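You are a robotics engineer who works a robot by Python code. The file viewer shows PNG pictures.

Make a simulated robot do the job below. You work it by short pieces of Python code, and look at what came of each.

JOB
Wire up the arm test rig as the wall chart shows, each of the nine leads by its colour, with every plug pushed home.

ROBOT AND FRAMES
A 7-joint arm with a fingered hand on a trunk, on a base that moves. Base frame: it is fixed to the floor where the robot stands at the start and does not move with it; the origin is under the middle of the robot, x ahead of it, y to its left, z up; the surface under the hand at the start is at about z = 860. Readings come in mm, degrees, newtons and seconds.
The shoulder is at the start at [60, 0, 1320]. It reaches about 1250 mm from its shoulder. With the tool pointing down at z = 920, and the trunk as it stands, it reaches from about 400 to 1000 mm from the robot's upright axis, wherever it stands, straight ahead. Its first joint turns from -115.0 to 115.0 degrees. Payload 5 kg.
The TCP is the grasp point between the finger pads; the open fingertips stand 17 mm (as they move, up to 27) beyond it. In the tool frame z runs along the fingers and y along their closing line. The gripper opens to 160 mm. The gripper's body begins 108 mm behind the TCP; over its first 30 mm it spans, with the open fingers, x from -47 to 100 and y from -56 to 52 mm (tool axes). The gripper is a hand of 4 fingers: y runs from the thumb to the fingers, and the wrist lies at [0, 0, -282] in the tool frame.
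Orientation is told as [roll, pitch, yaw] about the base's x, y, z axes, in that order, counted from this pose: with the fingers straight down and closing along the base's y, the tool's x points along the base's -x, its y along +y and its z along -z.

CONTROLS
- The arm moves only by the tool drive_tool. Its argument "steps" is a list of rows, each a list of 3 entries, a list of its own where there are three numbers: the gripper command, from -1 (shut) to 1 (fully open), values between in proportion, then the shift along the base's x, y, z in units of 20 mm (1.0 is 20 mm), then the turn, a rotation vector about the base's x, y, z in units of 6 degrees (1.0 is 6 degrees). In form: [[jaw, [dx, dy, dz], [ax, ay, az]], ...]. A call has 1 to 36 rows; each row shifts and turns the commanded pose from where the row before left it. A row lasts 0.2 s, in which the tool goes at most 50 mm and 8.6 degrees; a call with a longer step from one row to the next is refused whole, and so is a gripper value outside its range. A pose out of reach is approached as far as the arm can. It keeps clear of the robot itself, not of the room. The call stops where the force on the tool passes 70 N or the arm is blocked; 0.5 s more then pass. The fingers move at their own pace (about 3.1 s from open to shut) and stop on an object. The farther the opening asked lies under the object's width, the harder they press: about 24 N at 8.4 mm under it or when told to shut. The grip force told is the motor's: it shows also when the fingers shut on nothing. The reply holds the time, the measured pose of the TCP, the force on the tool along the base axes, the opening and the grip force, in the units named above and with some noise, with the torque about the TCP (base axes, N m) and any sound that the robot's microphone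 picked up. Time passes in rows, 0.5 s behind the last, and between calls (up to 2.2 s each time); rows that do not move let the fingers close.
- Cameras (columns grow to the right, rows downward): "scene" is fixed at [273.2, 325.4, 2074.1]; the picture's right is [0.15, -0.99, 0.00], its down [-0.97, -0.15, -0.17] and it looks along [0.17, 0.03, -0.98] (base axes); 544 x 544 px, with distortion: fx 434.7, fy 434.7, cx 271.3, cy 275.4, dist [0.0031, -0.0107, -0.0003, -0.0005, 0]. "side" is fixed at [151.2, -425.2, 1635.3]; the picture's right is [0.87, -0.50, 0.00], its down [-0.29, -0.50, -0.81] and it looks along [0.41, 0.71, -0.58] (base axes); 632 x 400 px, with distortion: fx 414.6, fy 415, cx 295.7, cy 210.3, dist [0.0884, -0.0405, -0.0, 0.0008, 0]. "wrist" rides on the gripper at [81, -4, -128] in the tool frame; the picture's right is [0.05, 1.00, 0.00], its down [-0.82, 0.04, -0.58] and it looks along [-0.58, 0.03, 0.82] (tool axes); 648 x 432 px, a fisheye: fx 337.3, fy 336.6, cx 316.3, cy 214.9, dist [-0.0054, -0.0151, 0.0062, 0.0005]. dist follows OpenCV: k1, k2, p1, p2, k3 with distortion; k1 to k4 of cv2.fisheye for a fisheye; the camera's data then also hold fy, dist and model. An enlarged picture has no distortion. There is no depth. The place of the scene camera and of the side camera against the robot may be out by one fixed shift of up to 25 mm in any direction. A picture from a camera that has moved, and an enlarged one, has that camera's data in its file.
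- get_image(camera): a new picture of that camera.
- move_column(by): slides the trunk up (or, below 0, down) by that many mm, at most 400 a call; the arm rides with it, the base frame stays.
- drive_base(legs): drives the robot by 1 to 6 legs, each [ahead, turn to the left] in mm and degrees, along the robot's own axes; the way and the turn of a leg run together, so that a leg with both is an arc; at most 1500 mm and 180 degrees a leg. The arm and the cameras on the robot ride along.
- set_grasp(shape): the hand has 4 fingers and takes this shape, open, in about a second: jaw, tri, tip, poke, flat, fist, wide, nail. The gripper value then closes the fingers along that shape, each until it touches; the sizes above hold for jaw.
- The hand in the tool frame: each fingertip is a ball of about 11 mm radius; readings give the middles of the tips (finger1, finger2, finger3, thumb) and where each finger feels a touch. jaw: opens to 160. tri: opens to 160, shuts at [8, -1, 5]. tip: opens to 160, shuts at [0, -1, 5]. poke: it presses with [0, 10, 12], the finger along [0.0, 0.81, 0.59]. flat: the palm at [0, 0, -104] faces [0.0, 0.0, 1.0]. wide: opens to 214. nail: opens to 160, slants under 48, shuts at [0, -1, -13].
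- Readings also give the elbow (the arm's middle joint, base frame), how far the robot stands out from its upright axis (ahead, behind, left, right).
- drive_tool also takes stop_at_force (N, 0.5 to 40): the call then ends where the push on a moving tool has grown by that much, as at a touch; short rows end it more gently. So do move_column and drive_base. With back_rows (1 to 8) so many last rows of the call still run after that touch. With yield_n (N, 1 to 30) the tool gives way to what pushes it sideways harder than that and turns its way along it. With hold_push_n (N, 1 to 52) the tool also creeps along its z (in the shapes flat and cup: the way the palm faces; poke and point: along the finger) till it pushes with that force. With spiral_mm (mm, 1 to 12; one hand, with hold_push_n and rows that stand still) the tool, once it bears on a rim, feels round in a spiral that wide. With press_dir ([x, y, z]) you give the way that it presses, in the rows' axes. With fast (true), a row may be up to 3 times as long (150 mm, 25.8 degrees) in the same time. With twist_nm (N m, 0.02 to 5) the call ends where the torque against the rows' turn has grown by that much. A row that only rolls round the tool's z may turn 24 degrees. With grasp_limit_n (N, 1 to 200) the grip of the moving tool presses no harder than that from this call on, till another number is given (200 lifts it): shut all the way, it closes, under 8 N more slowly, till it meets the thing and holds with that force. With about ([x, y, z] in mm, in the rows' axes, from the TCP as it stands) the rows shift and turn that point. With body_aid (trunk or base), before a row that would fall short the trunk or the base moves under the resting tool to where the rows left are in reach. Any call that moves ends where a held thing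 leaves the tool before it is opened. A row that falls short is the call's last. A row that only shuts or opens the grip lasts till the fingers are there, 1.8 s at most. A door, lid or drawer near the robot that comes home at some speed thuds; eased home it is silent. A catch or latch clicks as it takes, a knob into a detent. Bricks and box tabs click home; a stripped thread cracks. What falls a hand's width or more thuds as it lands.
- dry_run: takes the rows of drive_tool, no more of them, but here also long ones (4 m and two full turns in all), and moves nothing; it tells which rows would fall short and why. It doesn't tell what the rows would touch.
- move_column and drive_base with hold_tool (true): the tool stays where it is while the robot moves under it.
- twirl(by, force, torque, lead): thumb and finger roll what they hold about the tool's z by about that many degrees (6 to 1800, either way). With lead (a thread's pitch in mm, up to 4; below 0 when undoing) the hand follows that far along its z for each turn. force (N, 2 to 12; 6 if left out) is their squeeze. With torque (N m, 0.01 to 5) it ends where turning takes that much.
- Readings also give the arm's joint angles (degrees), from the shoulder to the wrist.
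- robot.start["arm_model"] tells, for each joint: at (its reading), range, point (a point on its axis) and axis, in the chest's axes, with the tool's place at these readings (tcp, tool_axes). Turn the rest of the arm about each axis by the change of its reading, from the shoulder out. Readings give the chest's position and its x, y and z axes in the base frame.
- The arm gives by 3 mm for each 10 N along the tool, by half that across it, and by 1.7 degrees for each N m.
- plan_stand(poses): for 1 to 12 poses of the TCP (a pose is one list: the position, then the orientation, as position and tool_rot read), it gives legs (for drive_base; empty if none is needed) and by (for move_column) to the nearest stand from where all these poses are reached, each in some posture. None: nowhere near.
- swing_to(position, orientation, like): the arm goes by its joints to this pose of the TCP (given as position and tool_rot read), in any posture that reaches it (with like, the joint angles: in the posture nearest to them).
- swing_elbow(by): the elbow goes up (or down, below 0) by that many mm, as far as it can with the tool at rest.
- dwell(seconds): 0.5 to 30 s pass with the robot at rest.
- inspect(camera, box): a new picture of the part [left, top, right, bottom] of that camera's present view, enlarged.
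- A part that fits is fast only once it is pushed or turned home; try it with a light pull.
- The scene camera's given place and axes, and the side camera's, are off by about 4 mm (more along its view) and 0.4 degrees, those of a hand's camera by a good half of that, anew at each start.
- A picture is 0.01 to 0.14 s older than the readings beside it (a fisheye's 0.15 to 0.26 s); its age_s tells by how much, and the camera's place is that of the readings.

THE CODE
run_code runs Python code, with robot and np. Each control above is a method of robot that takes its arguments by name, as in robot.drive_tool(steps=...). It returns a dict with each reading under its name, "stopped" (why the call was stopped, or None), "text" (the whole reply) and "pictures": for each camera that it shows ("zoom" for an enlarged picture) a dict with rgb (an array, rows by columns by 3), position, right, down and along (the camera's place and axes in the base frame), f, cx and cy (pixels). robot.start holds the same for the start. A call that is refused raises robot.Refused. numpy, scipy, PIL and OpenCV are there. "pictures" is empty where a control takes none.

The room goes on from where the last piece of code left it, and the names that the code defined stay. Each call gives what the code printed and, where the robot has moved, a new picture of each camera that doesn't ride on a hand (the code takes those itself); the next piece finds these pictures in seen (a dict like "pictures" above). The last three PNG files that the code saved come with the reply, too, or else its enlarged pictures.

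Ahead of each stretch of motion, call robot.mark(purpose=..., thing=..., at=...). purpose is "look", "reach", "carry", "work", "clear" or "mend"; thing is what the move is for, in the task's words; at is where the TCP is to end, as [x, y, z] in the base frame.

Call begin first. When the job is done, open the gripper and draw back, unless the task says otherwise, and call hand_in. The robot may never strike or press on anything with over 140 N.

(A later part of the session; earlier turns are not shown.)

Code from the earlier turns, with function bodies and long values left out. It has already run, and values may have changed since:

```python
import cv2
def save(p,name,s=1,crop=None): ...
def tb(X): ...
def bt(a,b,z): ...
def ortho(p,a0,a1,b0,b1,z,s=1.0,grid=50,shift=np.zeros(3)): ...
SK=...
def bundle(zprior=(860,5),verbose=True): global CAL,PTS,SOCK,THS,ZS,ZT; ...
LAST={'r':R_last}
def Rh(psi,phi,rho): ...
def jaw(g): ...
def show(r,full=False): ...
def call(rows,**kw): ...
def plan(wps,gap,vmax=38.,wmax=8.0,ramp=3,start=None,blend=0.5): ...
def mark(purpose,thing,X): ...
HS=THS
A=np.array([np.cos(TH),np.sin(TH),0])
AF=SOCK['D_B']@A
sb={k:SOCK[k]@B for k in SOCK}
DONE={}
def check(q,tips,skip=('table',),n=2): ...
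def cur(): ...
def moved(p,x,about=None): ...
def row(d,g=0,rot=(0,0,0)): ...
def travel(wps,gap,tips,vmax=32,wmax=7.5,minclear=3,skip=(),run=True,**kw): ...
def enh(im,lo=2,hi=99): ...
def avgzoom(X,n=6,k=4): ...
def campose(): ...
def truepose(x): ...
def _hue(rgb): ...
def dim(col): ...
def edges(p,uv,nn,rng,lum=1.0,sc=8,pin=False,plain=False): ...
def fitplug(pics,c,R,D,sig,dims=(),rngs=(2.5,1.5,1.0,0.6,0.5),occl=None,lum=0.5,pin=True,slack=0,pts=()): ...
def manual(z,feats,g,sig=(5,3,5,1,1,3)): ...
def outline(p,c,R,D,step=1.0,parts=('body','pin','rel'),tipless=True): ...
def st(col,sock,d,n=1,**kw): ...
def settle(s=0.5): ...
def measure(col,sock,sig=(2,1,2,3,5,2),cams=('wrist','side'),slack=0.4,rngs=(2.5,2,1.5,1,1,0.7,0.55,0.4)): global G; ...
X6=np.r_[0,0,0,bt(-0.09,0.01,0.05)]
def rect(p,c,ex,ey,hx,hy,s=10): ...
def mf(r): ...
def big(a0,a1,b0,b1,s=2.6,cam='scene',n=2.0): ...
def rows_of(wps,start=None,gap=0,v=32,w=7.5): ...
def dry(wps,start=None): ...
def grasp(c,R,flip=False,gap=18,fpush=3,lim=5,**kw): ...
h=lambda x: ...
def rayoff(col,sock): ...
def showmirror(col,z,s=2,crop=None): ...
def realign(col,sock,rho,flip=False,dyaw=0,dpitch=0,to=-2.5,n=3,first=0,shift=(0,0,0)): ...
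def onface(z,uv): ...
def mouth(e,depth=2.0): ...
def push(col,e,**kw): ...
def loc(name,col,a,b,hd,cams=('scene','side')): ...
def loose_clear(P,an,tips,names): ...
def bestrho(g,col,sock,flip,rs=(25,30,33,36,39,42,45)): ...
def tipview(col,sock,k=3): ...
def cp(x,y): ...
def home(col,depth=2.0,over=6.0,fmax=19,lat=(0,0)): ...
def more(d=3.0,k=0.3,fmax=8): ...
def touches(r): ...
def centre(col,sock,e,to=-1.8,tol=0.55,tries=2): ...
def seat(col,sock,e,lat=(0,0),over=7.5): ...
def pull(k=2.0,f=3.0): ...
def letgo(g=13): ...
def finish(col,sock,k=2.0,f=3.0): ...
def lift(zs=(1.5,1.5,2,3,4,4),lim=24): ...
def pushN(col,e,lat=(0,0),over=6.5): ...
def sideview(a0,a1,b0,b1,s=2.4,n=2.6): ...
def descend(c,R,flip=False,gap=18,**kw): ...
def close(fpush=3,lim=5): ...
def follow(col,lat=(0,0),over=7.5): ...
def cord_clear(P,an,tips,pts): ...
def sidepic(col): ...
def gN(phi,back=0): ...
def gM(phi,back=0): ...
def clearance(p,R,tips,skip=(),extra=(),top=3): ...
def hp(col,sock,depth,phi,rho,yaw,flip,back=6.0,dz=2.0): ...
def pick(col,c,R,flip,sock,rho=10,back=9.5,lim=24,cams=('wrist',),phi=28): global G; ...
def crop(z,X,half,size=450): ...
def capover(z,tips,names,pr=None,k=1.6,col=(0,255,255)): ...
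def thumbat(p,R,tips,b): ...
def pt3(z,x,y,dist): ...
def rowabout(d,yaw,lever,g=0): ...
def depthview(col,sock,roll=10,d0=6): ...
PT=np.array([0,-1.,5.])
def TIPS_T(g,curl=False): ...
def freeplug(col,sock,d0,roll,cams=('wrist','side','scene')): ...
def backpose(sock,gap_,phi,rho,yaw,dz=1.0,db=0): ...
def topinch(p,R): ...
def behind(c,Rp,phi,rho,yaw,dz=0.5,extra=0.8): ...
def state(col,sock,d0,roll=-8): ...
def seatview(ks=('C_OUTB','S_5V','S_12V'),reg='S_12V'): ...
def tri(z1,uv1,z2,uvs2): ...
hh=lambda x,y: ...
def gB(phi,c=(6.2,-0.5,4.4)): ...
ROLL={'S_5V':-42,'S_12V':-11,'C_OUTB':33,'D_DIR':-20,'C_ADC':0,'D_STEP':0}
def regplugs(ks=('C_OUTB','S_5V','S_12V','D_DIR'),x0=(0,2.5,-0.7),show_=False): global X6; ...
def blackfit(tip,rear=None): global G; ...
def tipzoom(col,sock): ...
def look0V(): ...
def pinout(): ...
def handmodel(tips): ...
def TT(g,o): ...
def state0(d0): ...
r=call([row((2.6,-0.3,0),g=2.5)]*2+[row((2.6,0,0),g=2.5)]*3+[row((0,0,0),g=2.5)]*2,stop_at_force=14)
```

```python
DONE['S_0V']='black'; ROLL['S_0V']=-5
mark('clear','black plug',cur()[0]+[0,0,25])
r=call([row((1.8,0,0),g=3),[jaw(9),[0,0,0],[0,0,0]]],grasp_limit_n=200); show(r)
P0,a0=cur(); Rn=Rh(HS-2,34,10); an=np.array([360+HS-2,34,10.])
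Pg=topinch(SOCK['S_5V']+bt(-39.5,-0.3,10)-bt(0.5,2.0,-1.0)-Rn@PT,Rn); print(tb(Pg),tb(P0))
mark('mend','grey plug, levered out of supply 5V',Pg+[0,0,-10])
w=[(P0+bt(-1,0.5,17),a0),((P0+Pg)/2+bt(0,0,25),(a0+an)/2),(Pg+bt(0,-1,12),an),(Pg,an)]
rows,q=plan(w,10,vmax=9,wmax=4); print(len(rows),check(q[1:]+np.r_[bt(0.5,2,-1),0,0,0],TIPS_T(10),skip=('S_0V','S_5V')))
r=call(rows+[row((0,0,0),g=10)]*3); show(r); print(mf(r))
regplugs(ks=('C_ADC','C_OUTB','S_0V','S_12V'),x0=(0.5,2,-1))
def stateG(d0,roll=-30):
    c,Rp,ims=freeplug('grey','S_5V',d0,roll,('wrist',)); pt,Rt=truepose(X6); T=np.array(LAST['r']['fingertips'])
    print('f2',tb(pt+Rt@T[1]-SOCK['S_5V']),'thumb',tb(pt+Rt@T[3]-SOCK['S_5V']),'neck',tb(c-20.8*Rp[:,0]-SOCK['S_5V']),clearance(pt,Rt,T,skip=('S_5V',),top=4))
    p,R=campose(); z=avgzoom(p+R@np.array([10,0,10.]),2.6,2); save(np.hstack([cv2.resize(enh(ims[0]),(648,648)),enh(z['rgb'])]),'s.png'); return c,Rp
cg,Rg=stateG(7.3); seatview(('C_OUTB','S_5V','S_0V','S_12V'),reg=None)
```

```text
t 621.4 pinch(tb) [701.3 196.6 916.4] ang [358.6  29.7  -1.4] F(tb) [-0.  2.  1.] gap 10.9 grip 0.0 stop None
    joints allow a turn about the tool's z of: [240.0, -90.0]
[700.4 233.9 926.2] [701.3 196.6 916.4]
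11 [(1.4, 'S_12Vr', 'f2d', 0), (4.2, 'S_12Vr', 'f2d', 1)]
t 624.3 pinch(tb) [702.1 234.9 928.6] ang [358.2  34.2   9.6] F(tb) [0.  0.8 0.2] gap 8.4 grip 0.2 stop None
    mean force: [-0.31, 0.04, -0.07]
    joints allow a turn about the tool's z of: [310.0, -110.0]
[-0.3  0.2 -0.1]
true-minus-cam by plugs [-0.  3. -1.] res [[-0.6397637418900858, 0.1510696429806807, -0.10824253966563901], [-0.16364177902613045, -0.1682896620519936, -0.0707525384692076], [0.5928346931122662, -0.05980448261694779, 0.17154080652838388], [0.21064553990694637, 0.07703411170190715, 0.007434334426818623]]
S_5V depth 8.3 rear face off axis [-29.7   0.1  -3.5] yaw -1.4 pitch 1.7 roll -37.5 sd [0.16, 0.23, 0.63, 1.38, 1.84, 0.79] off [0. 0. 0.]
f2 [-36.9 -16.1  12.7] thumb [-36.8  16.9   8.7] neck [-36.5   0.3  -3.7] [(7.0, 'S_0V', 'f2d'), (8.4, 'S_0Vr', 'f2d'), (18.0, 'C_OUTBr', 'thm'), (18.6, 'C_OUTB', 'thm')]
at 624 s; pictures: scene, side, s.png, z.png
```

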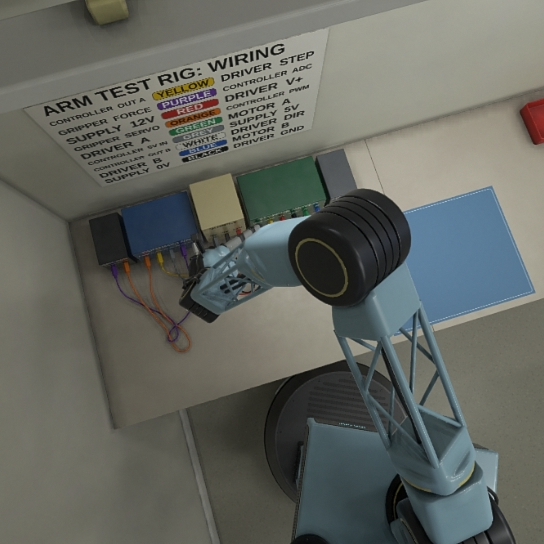

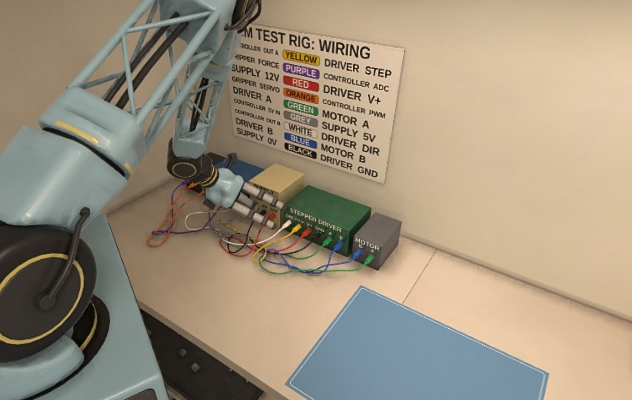

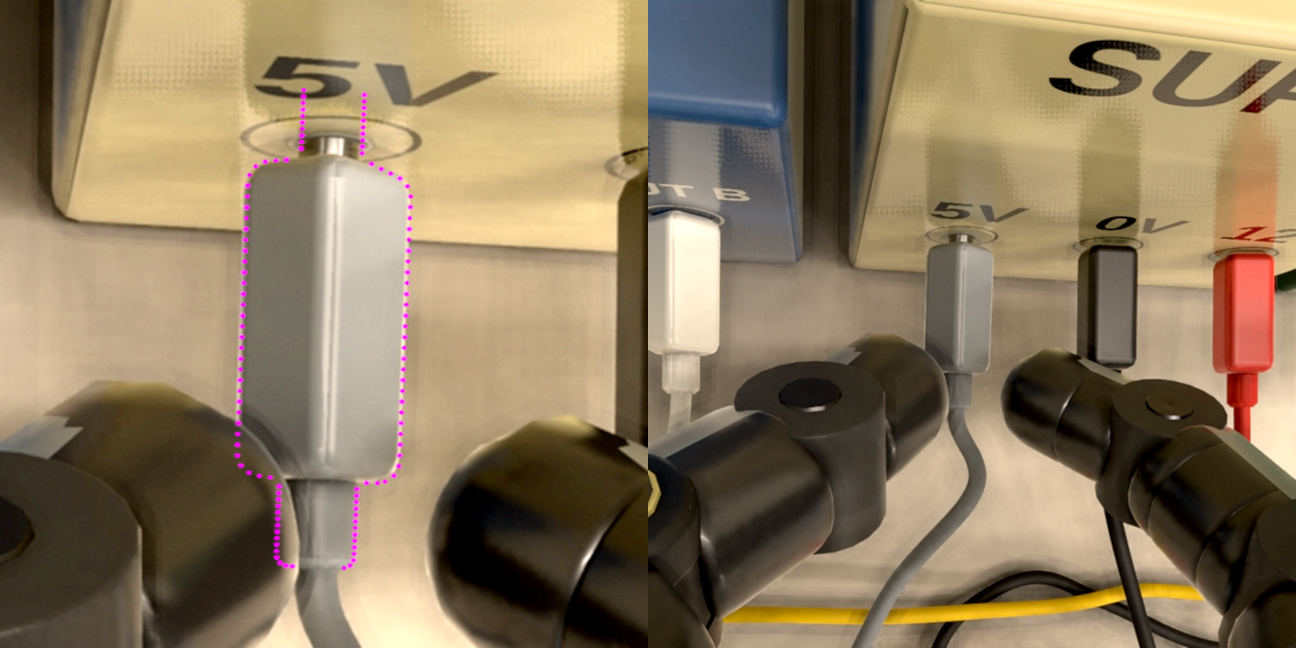

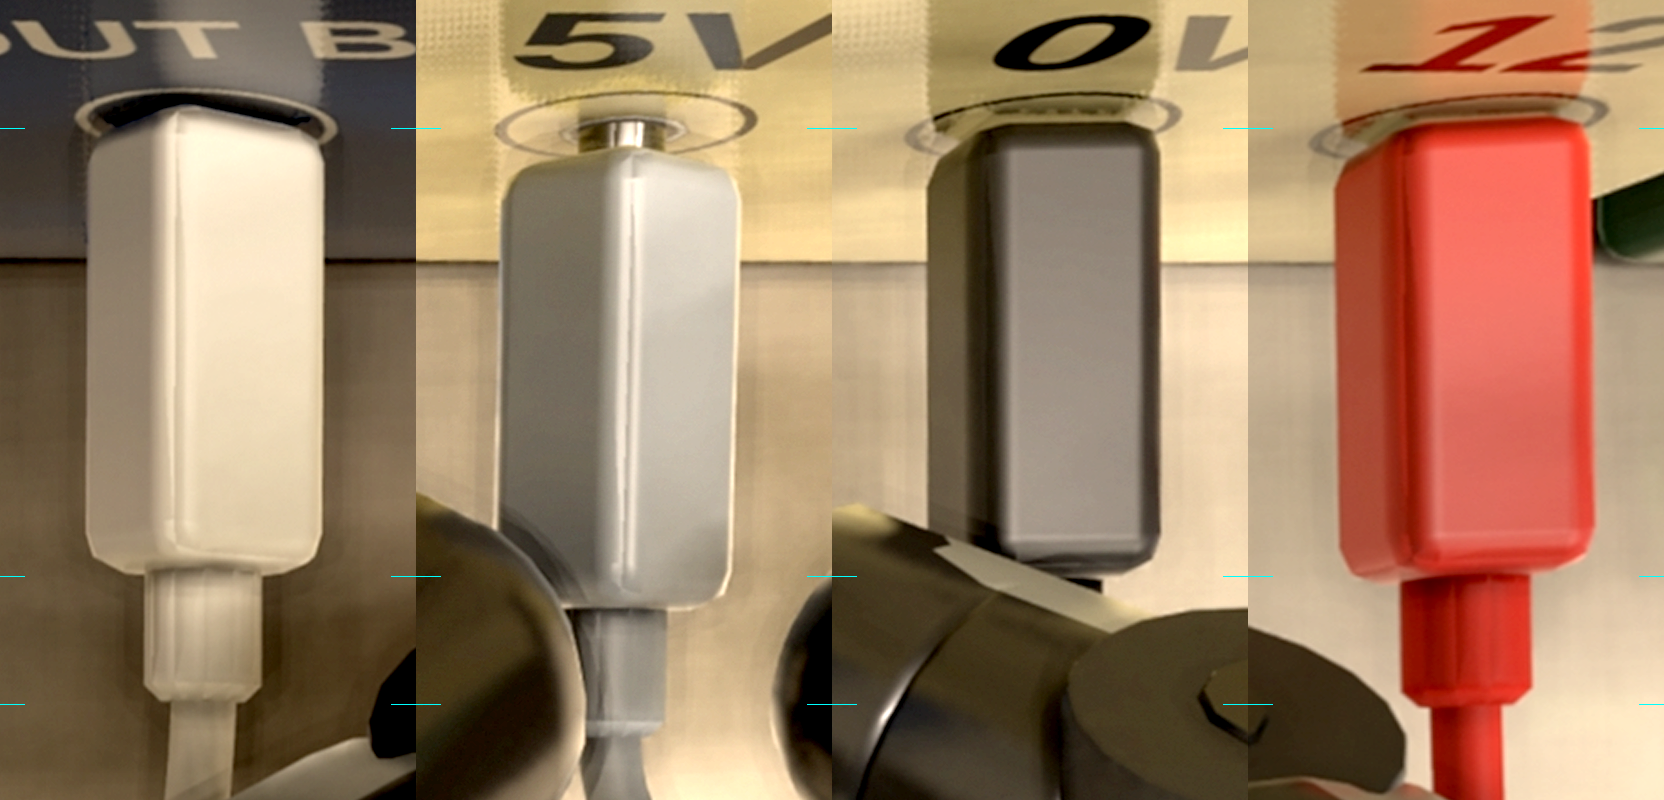

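```python
r=call([row((-1.8,0.6,-2),g=10),row((-1.0,0.4,-3.3),g=10),row((0,0,-3.5),g=10),row((0,0,-3),g=10)]+[row((0,0,0),g=10)]*3,stop_at_force=3); show(r); print(mf(r),tb(np.array(r['wrist_torque'])*1000))
regplugs(ks=('C_ADC','C_OUTB','S_0V','S_12V'),x0=tb(X6[:3])); cg,Rg=stateG(7.7,-37)
```

```text
t 625.9 pinch(tb) [701.7 234.9 916.1] ang [358.4  34.   10.1] F(tb) [-0.   0.2 -0.2] gap 9.7 grip 0.1 stop None
    mean force: [-0.24, -0.08, -0.41]
    touch: [-, -, -, [7.2, -8.7, 9.6]]
    joints allow a turn about the tool's z of: [290.0, -110.0]
[-0.3  0.  -0.4] [-30.9 -18.6 -20. ]
true-minus-cam by plugs [ 0.1  1.9 -0.1] res [[-0.18222984456811603, 0.16596726294242634, 0.012608547184385088], [0.2702845326540309, -0.1737450813617233, 0.047043403568778785], [-0.3526374696292634, -0.12536152505103268, -0.04590546576764609], [0.26459831995234284, 0.13311778651569203, -0.013700687869288686]]
S_5V depth 8.0 rear face off axis [-30.   -0.4  -2.9] yaw -0.9 pitch -0.4 roll -38.9 sd [0.1, 0.22, 0.47, 1.18, 1.36, 0.66] off [0. 0. 0.]
f2 [-38.7 -14.6   0.7] thumb [-39.4  19.2  -3.2] neck [-36.8  -0.3  -2.8] [(4.0, 'S_0Vr', 'f2d'), (5.9, 'S_0V', 'f2d'), (11.3, 'C_OUTBr', 'thm'), (14.1, 'C_OUTB', 'thm')]
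at 626 s; pictures: scene, side, s.png
```

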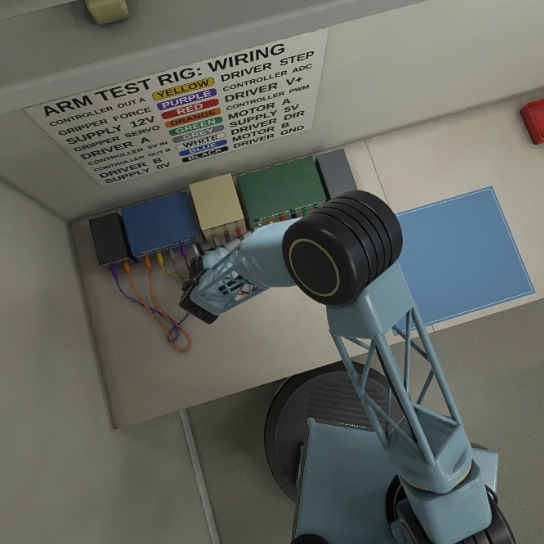

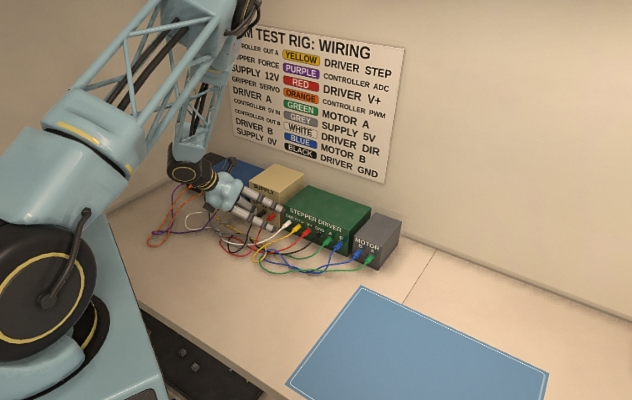

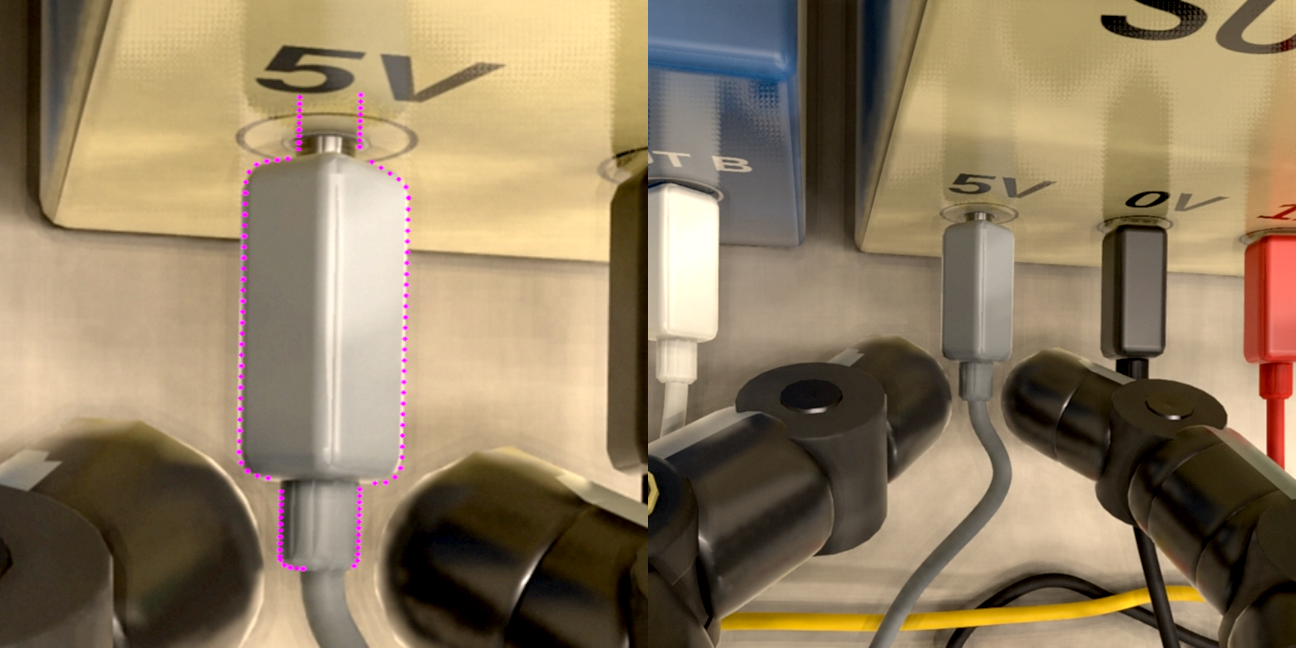

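```python
mark('work','grey plug, pressed home in supply 5V',cur()[0]+2*A)
r=call([row((0,-0.4,0.3),g=6),row((0.3,-0.3,0.3),g=3),row((1.8,-0.3,0.5),g=3),row((2.3,0,0),g=3),row((2.3,0,0),g=3),row((2.2,0,0),g=3),row((1.8,0,0),g=3)]+[row((0,0,0),g=3)]*3,grasp_limit_n=24,stop_at_force=22); show(r); print(mf(r),tb(np.array(r['wrist_torque'])*1000),r['fingertips'])
regplugs(ks=('C_ADC','C_OUTB','S_0V','S_12V'),x0=tb(X6[:3])); seatview(('C_OUTB','S_5V','S_0V','S_12V'),reg=None)
```

```text
t 628.4 pinch(tb) [702.8 235.1 916.8] ang [358.4  33.7  10. ] F(tb) [-19.4   0.2  -0.4] gap 7.9 grip 23.5 stop None
    mean force: [-15.7, -8.25, 0.03]
    touch: [-, [6.9, 7.3, 9.2], -, [6.9, -9.9, 8.4]]
    joints allow a turn about the tool's z of: [300.0, -110.0]
[-17.7  -0.8   0. ] [-24.4  88.9   0. ] [[29.4, 96.6, 3.5], [-0.6, 9.1, 3.9], [-30.2, 97.0, 3.0], [-0.7, -14.5, 2.4]]
true-minus-cam by plugs [ 0.4  2.7 -1.7] res [[-0.4661347943494074, 0.1385605001976219, -0.06589813854878912], [0.032259248718671134, -0.1620406064918801, -0.01987984276289012], [0.38222625459939064, -0.03848541419981005, 0.1130418090062335], [0.051879447961777174, 0.06201297553152309, -0.027184263972571898]]
at 628 s; pictures: scene, side, z.png
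```

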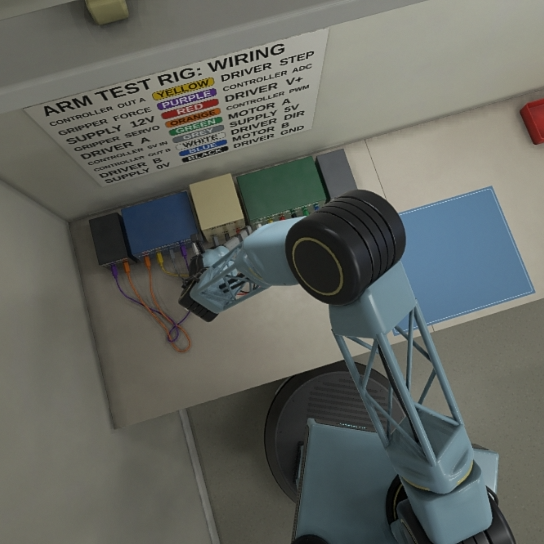

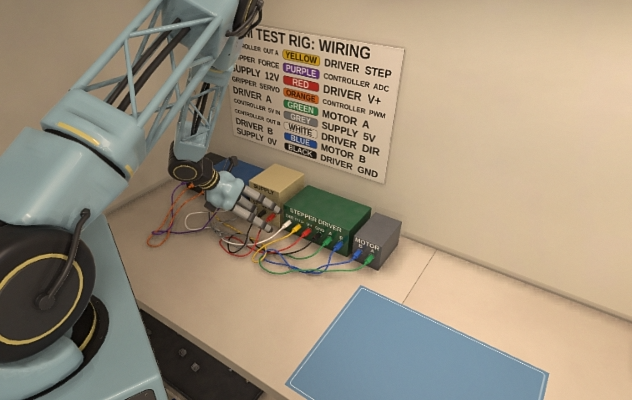

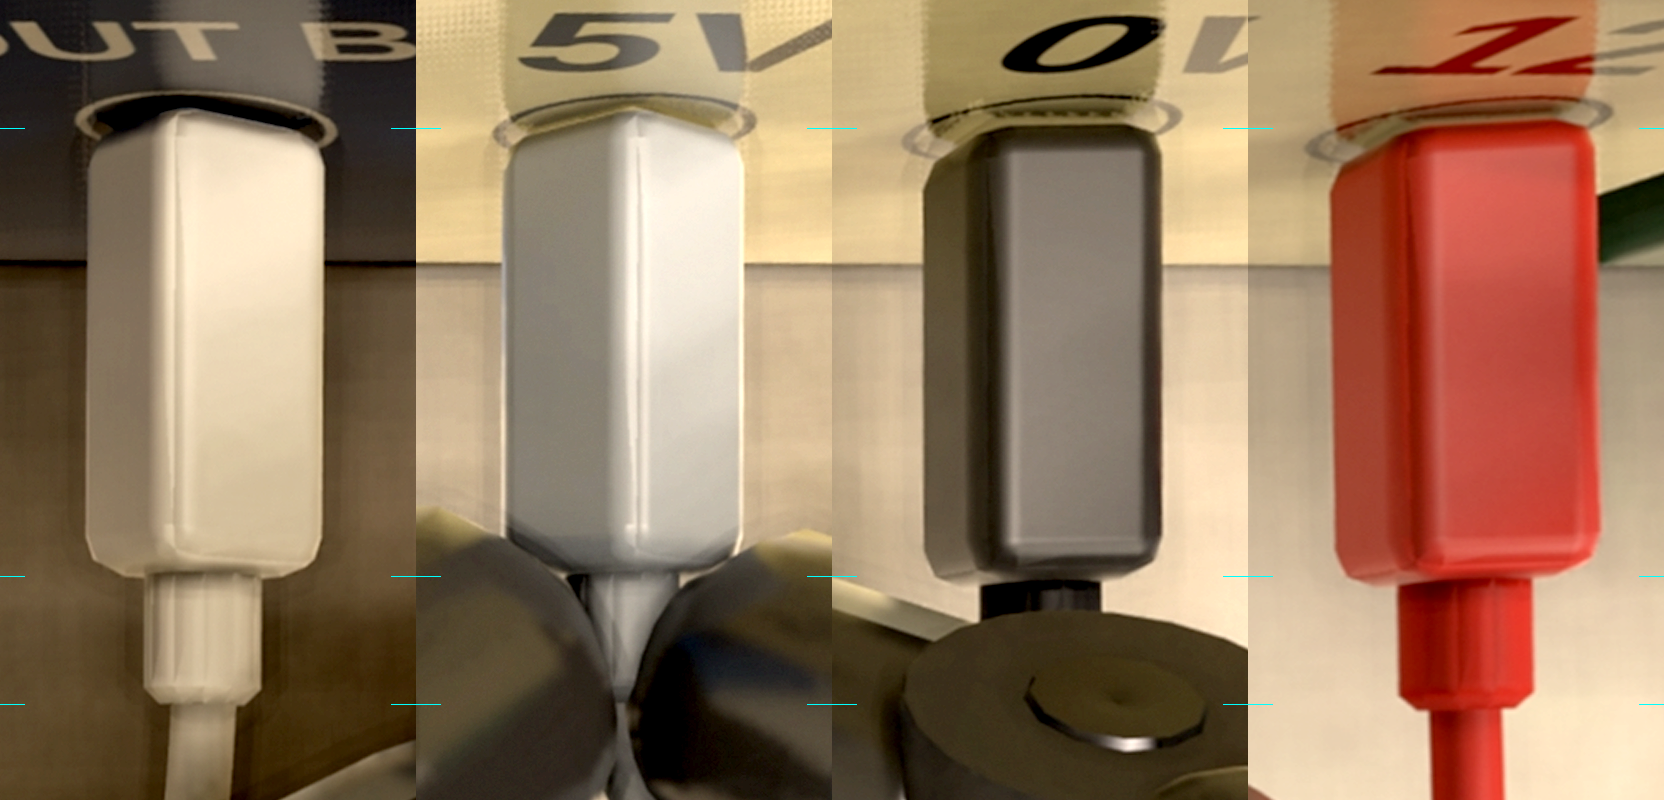

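```python
a0_=campose()[0]@A
r=call([row((-3.3,0.1,0),g=2)]*3+[row((-1.9,0,0),g=1)]*3+[row((0,0,0),g=1)]*3); show(r); print('pull',mf(r),round(campose()[0]@A-a0_,1),r['fingertips'])
regplugs(ks=('C_ADC','C_OUTB','S_0V','S_12V'),x0=tb(X6[:3])); seatview(('C_OUTB','S_5V','S_0V','S_12V'),reg=None)
```

```text
t 630.4 pinch(tb) [697.7 233.5 916.7] ang [358.3  34.2  10.1] F(tb) [ 7.6  0.7 -0.1] gap 6.3 grip 24.0 stop None
    mean force: [7.24, 3.34, 0.15]
    touch: [-, -, -, [9.5, -11.3, 10.3]]
    joints allow a turn about the tool's z of: [290.0, -110.0]
pull [ 8.  -0.1  0.1] -3.8 [[30.2, 95.2, 4.0], [0.4, 7.4, 3.8], [-30.0, 94.8, 3.6], [-0.7, -14.5, 2.4]]
true-minus-cam by plugs [ 0.5  2.3 -0.9] res [[-0.5216084911920866, 0.14564009535143266, -0.09447878426422562], [0.03833596559394924, -0.16530672446664976, -0.019136960991772867], [0.47461201719881185, -0.05570258148734226, 0.15943317410852842], [0.008915775392069334, 0.07539166639155204, -0.045843641964438575]]
at 630 s; pictures: scene, side, z.png
```

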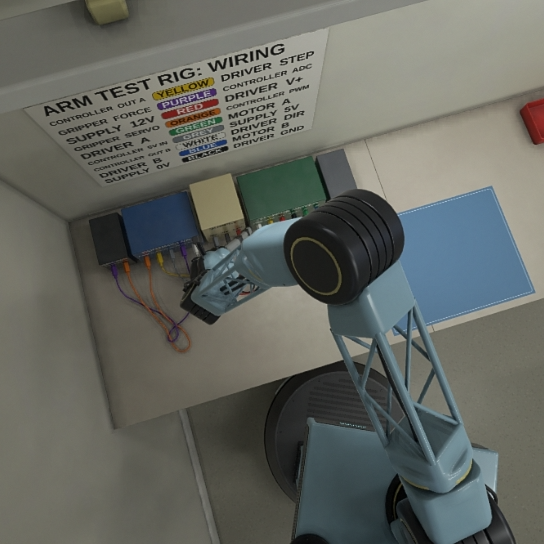

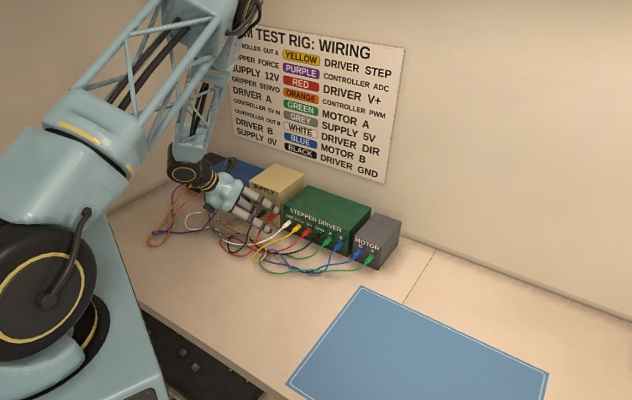

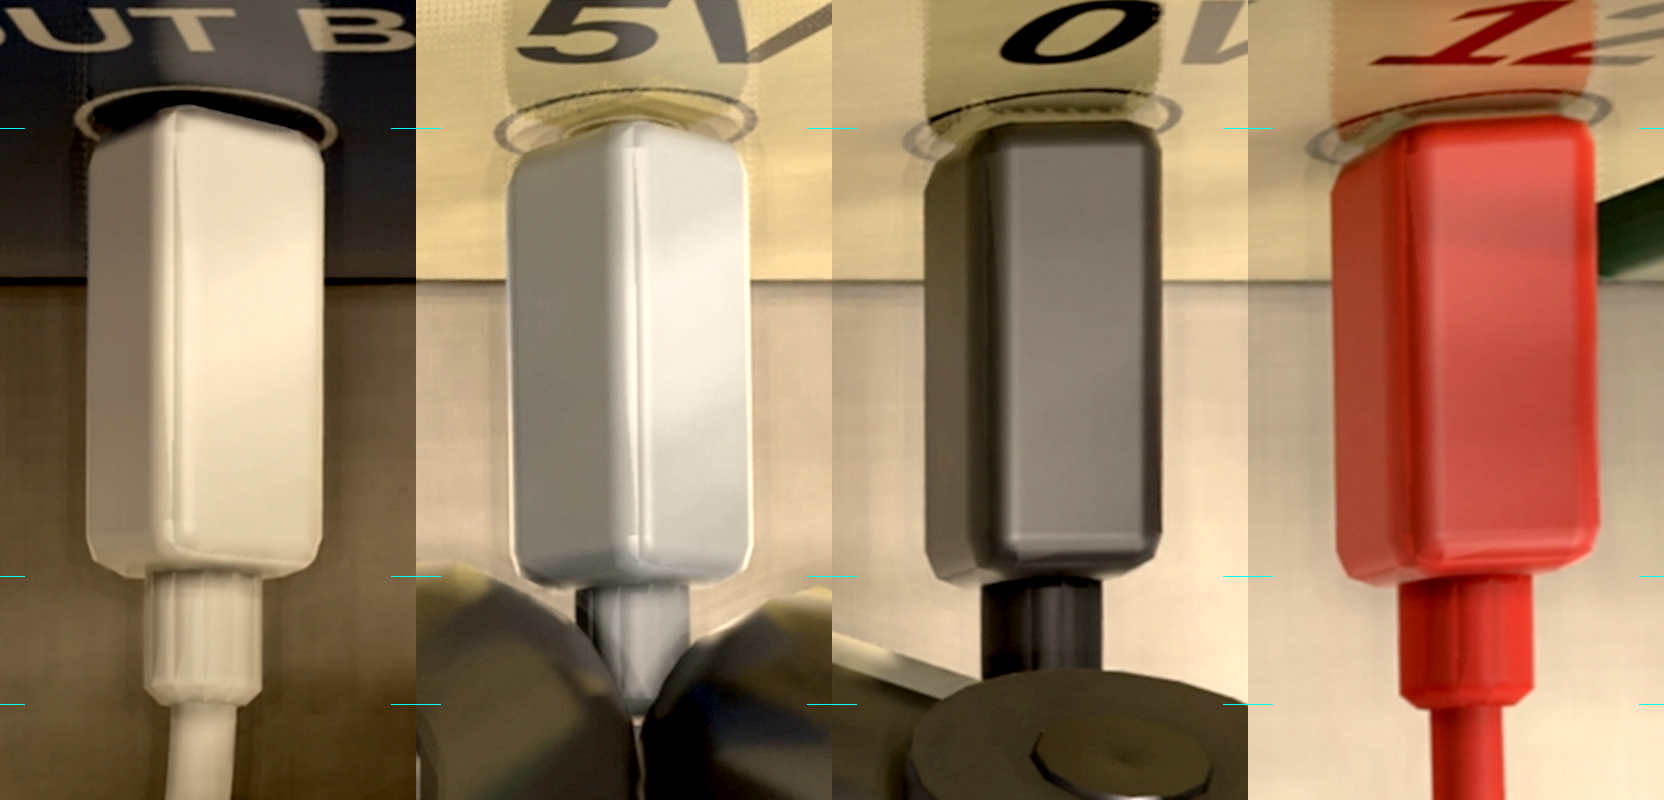

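```python
r=call([row((3,0,0),g=3)]*3+[row((2.0,0,0),g=3)]*3+[row((0,0,0),g=3)]*3); show(r); F=mf(r); print(F)
if F[0]<-11:
    d=-F[0]/1.75-0.8
    mark('clear','grey plug',cur()[0])
    r=call([row((-d/2,0,0),g=5),row((-d/2,0,0),g=9),[jaw(12),[0,0,0],[0,0,0]],[jaw(12),[0,0,0],[0,0,0]]],grasp_limit_n=200); show(r)
regplugs(ks=('C_ADC','C_OUTB','S_0V','S_12V'),x0=tb(X6[:3])); seatview(('C_OUTB','S_5V','S_0V','S_12V'),reg=None)
```

```text
t 632.3 pinch(tb) [703.1 233.5 916.3] ang [358.4  33.5  10.1] F(tb) [-16.9  -0.4   0.1] gap 6.5 grip 24.3 stop None
    mean force: [-14.99, -7.17, 0.03]
    touch: [-, [7.1, 8.2, 9.3], -, [6.7, -9.6, 9.6]]
    joints allow a turn about the tool's z of: [300.0, -110.0]
[-16.6  -0.1   0. ]
t 633.8 pinch(tb) [702.4 233.  916.6] ang [358.2  34.1  10.1] F(tb) [-1.1 -0.  -1. ] gap 11.9 grip 0.1 stop None
    mean force: [-0.58, 0.0, 0.2]
    joints allow a turn about the tool's z of: [290.0, -110.0]
true-minus-cam by plugs [0.3 1.8 0.3] res [[-0.1111211760306646, 0.147351502246631, 0.0286642676073825], [0.34630035070228565, -0.14978898226592174, 0.06653793414648135], [-0.5157987936553412, -0.12179313292454366, -0.09153709537147847], [0.2807130713546719, 0.12421360641041673, -0.003650287369026728]]
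at 634 s; pictures: scene, side, z.png
```

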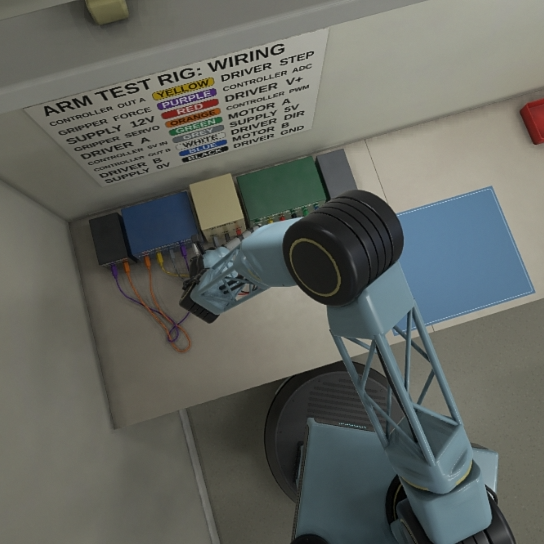

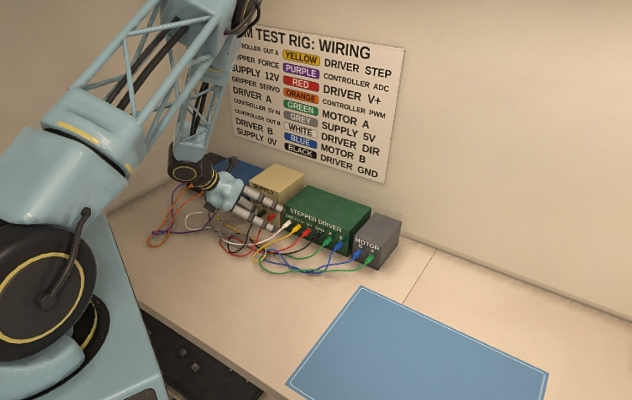

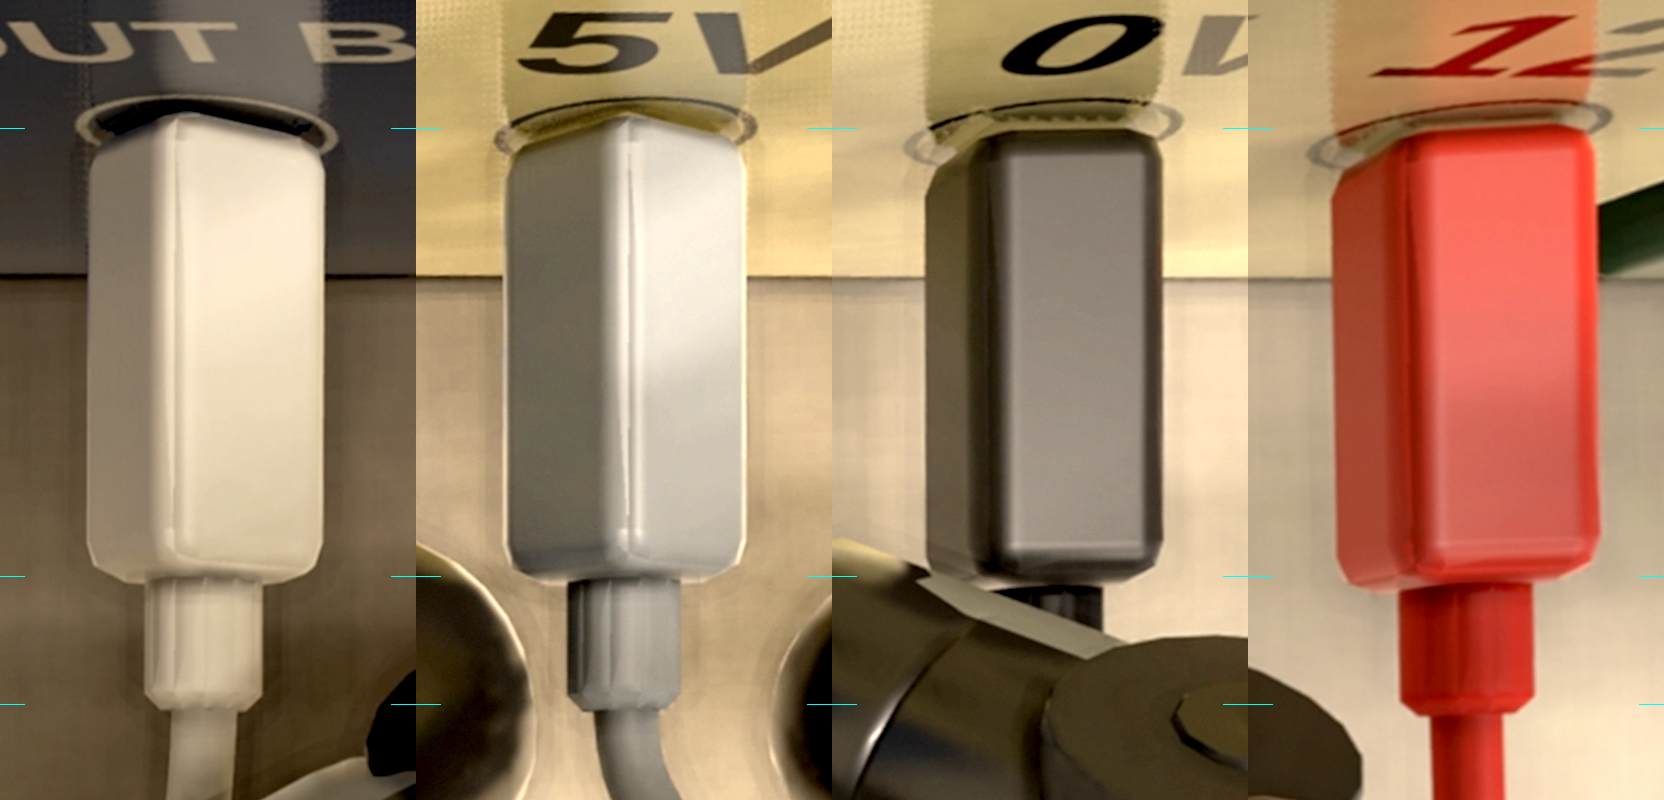

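```python
P0,a0=cur(); an=np.array([360+HS-1,27,3.]); Pend=bt(668,195,ZS+135)
mark('clear','grey plug',Pend)
w=[(P0+bt(-1,0,40),a0),(Pend,an)]
r=travel(w,lambda f,q:12 if f<0.4 else 160,TIPS_T(14),skip=('S_5V',),minclear=0,vmax=26)
r=call([[1,[0,0,0],[0,0,0]]]*3); show(r)
save(enh(robot.get_image(camera='wrist')['pictures']['wrist']['rgb']),'s.png',2)
regplugs(ks=('C_OUTB','S_5V','S_12V','D_DIR'),x0=(0.5,2,-1))
pc_=campose()[0]; ims=[]
for k in SK:
    z=moved(avgzoom(SOCK[k]-18*A-X6[:3],6,4),X6,pc_); im=enh(ortho(z,AF-42,AF+8,sb[k]-12,sb[k]+12,ZS,9))
    for a in (0,-28,-36): y=int((8-a)*9); im[y,:14]=(0,255,255); im[y,-14:]=(0,255,255)
    cv2.putText(im,k,(4,442),0,0.55,(0,255,255),2); ims.append(im)
save(np.vstack([np.hstack(ims[:9]),np.hstack(ims[9:])]),'z.png'); print(tb(pc_),tb(z['position']))
```

```text
rows 8 clear [(3.8, 'S_0Vr', 'f2d', 0), (14.9, 'S_0V', 'f2d', 1)]
t 635.9 pinch(tb) [ 667.5  194.6 1036. ] ang [358.7  27.1   2.8] F(tb) [-0.2  0.8 -0.2] gap 94.3 grip 0.0 stop None
    joints allow a turn about the tool's z of: [360.0, -20.0]
   rows 8 err [-0.5 -0.4  0.4] [-0.3  0.1 -0.2] q [-20.8, 44.0, 36.3, 121.5, -101.5, 36.0, -156.4]
t 637.0 pinch(tb) [ 668.2  194.8 1036.3] ang [358.6  27.1   2.9] F(tb) [-0.4 -0.1  0.7] gap 158.8 grip 0.1 stop None
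    mean force: [-0.08, -0.36, 0.26]
    joints allow a turn about the tool's z of: [360.0, -20.0]
true-minus-cam by plugs [ 0.5  1.7 -1.6] res [[-0.029835336010812973, -0.06802025441018766, -0.02737774692059247], [-0.027506969881098176, 0.017569777821319407, -0.004262934789778683], [0.35384595071473435, 0.1855632125510902, 0.04705667209555031], [-0.29652298695148105, -0.13523854148427372, -0.014695585942092748]]
Traceback (most recent call last):
  File "code279", line 13, in <module>
    save(np.vstack([np.hstack(ims[:9]),np.hstack(ims[9:])]),'z.png'); print(tb(pc_),tb(z['position']))
         ~~~~~~~~~^^^^^^^^^^^^^^^^^^^^^^^^^^^^^^^^^^^^^^^^^
ValueError: all the input array dimensions except for the concatenation axis must match exactly, but along dimension 1, the array at index 0 has size 1944 and the array at index 1 has size 1946
at 637 s; pictures: scene, side, s.png
```

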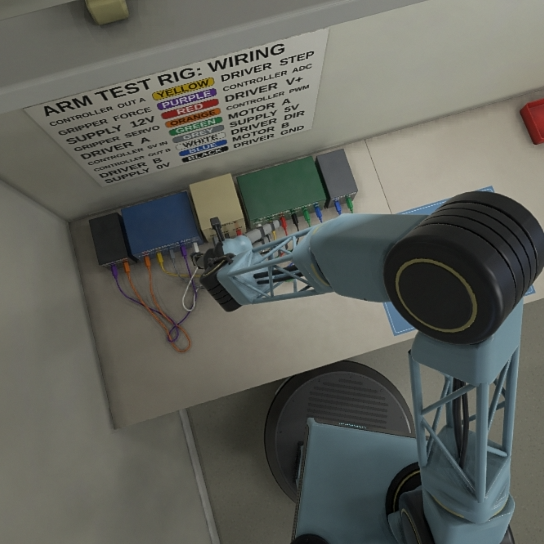

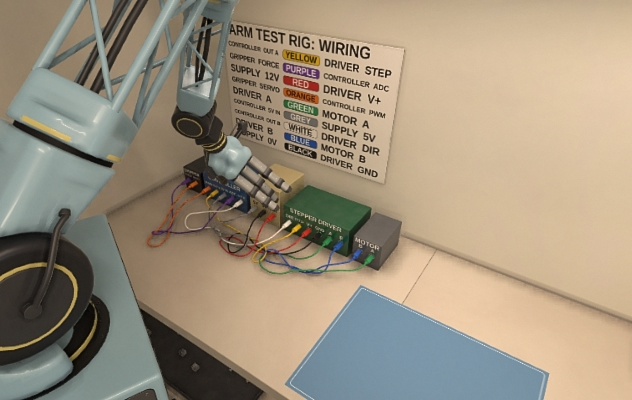

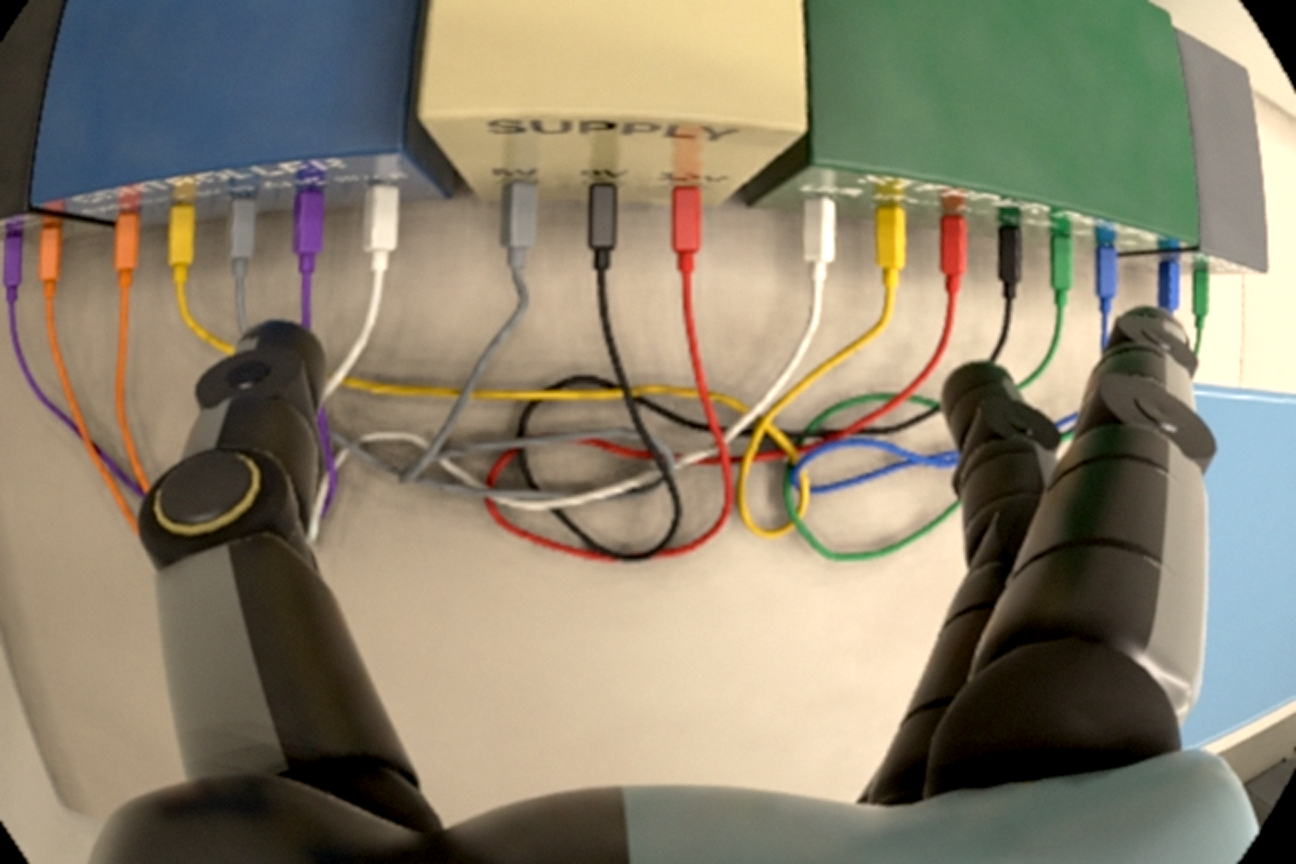

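```python
ims2=[i[:450,:216] for i in ims]
save(np.vstack([np.hstack(ims2[:9]),np.hstack(ims2[9:])]),'z.png')
zc=robot.inspect(camera='side',box=[215,15,415,190])['pictures']['zoom']['rgb']; zc2=robot.inspect(camera='scene',box=[15,20,345,200])['pictures']['zoom']['rgb']
save(zc2,'s.png',2); print(DONE)
```

```text
{'D_B': 'blue', 'M_B': 'blue', 'M_A': 'green', 'D_A': 'green', 'G_FORCE': 'purple', 'G_SERVO': 'orange', 'C_PWM': 'orange', 'D_GND': 'black', 'D_VP': 'red', 'D_STEP': 'yellow', 'C_OUTA': 'yellow', 'C_5VIN': 'grey', 'D_DIR': 'white', 'C_ADC': 'purple', 'C_OUTB': 'white', 'S_5V': 'grey', 'S_12V': 'red', 'S_0V': 'black'}
at 637 s; pictures: z.png, s.png
```

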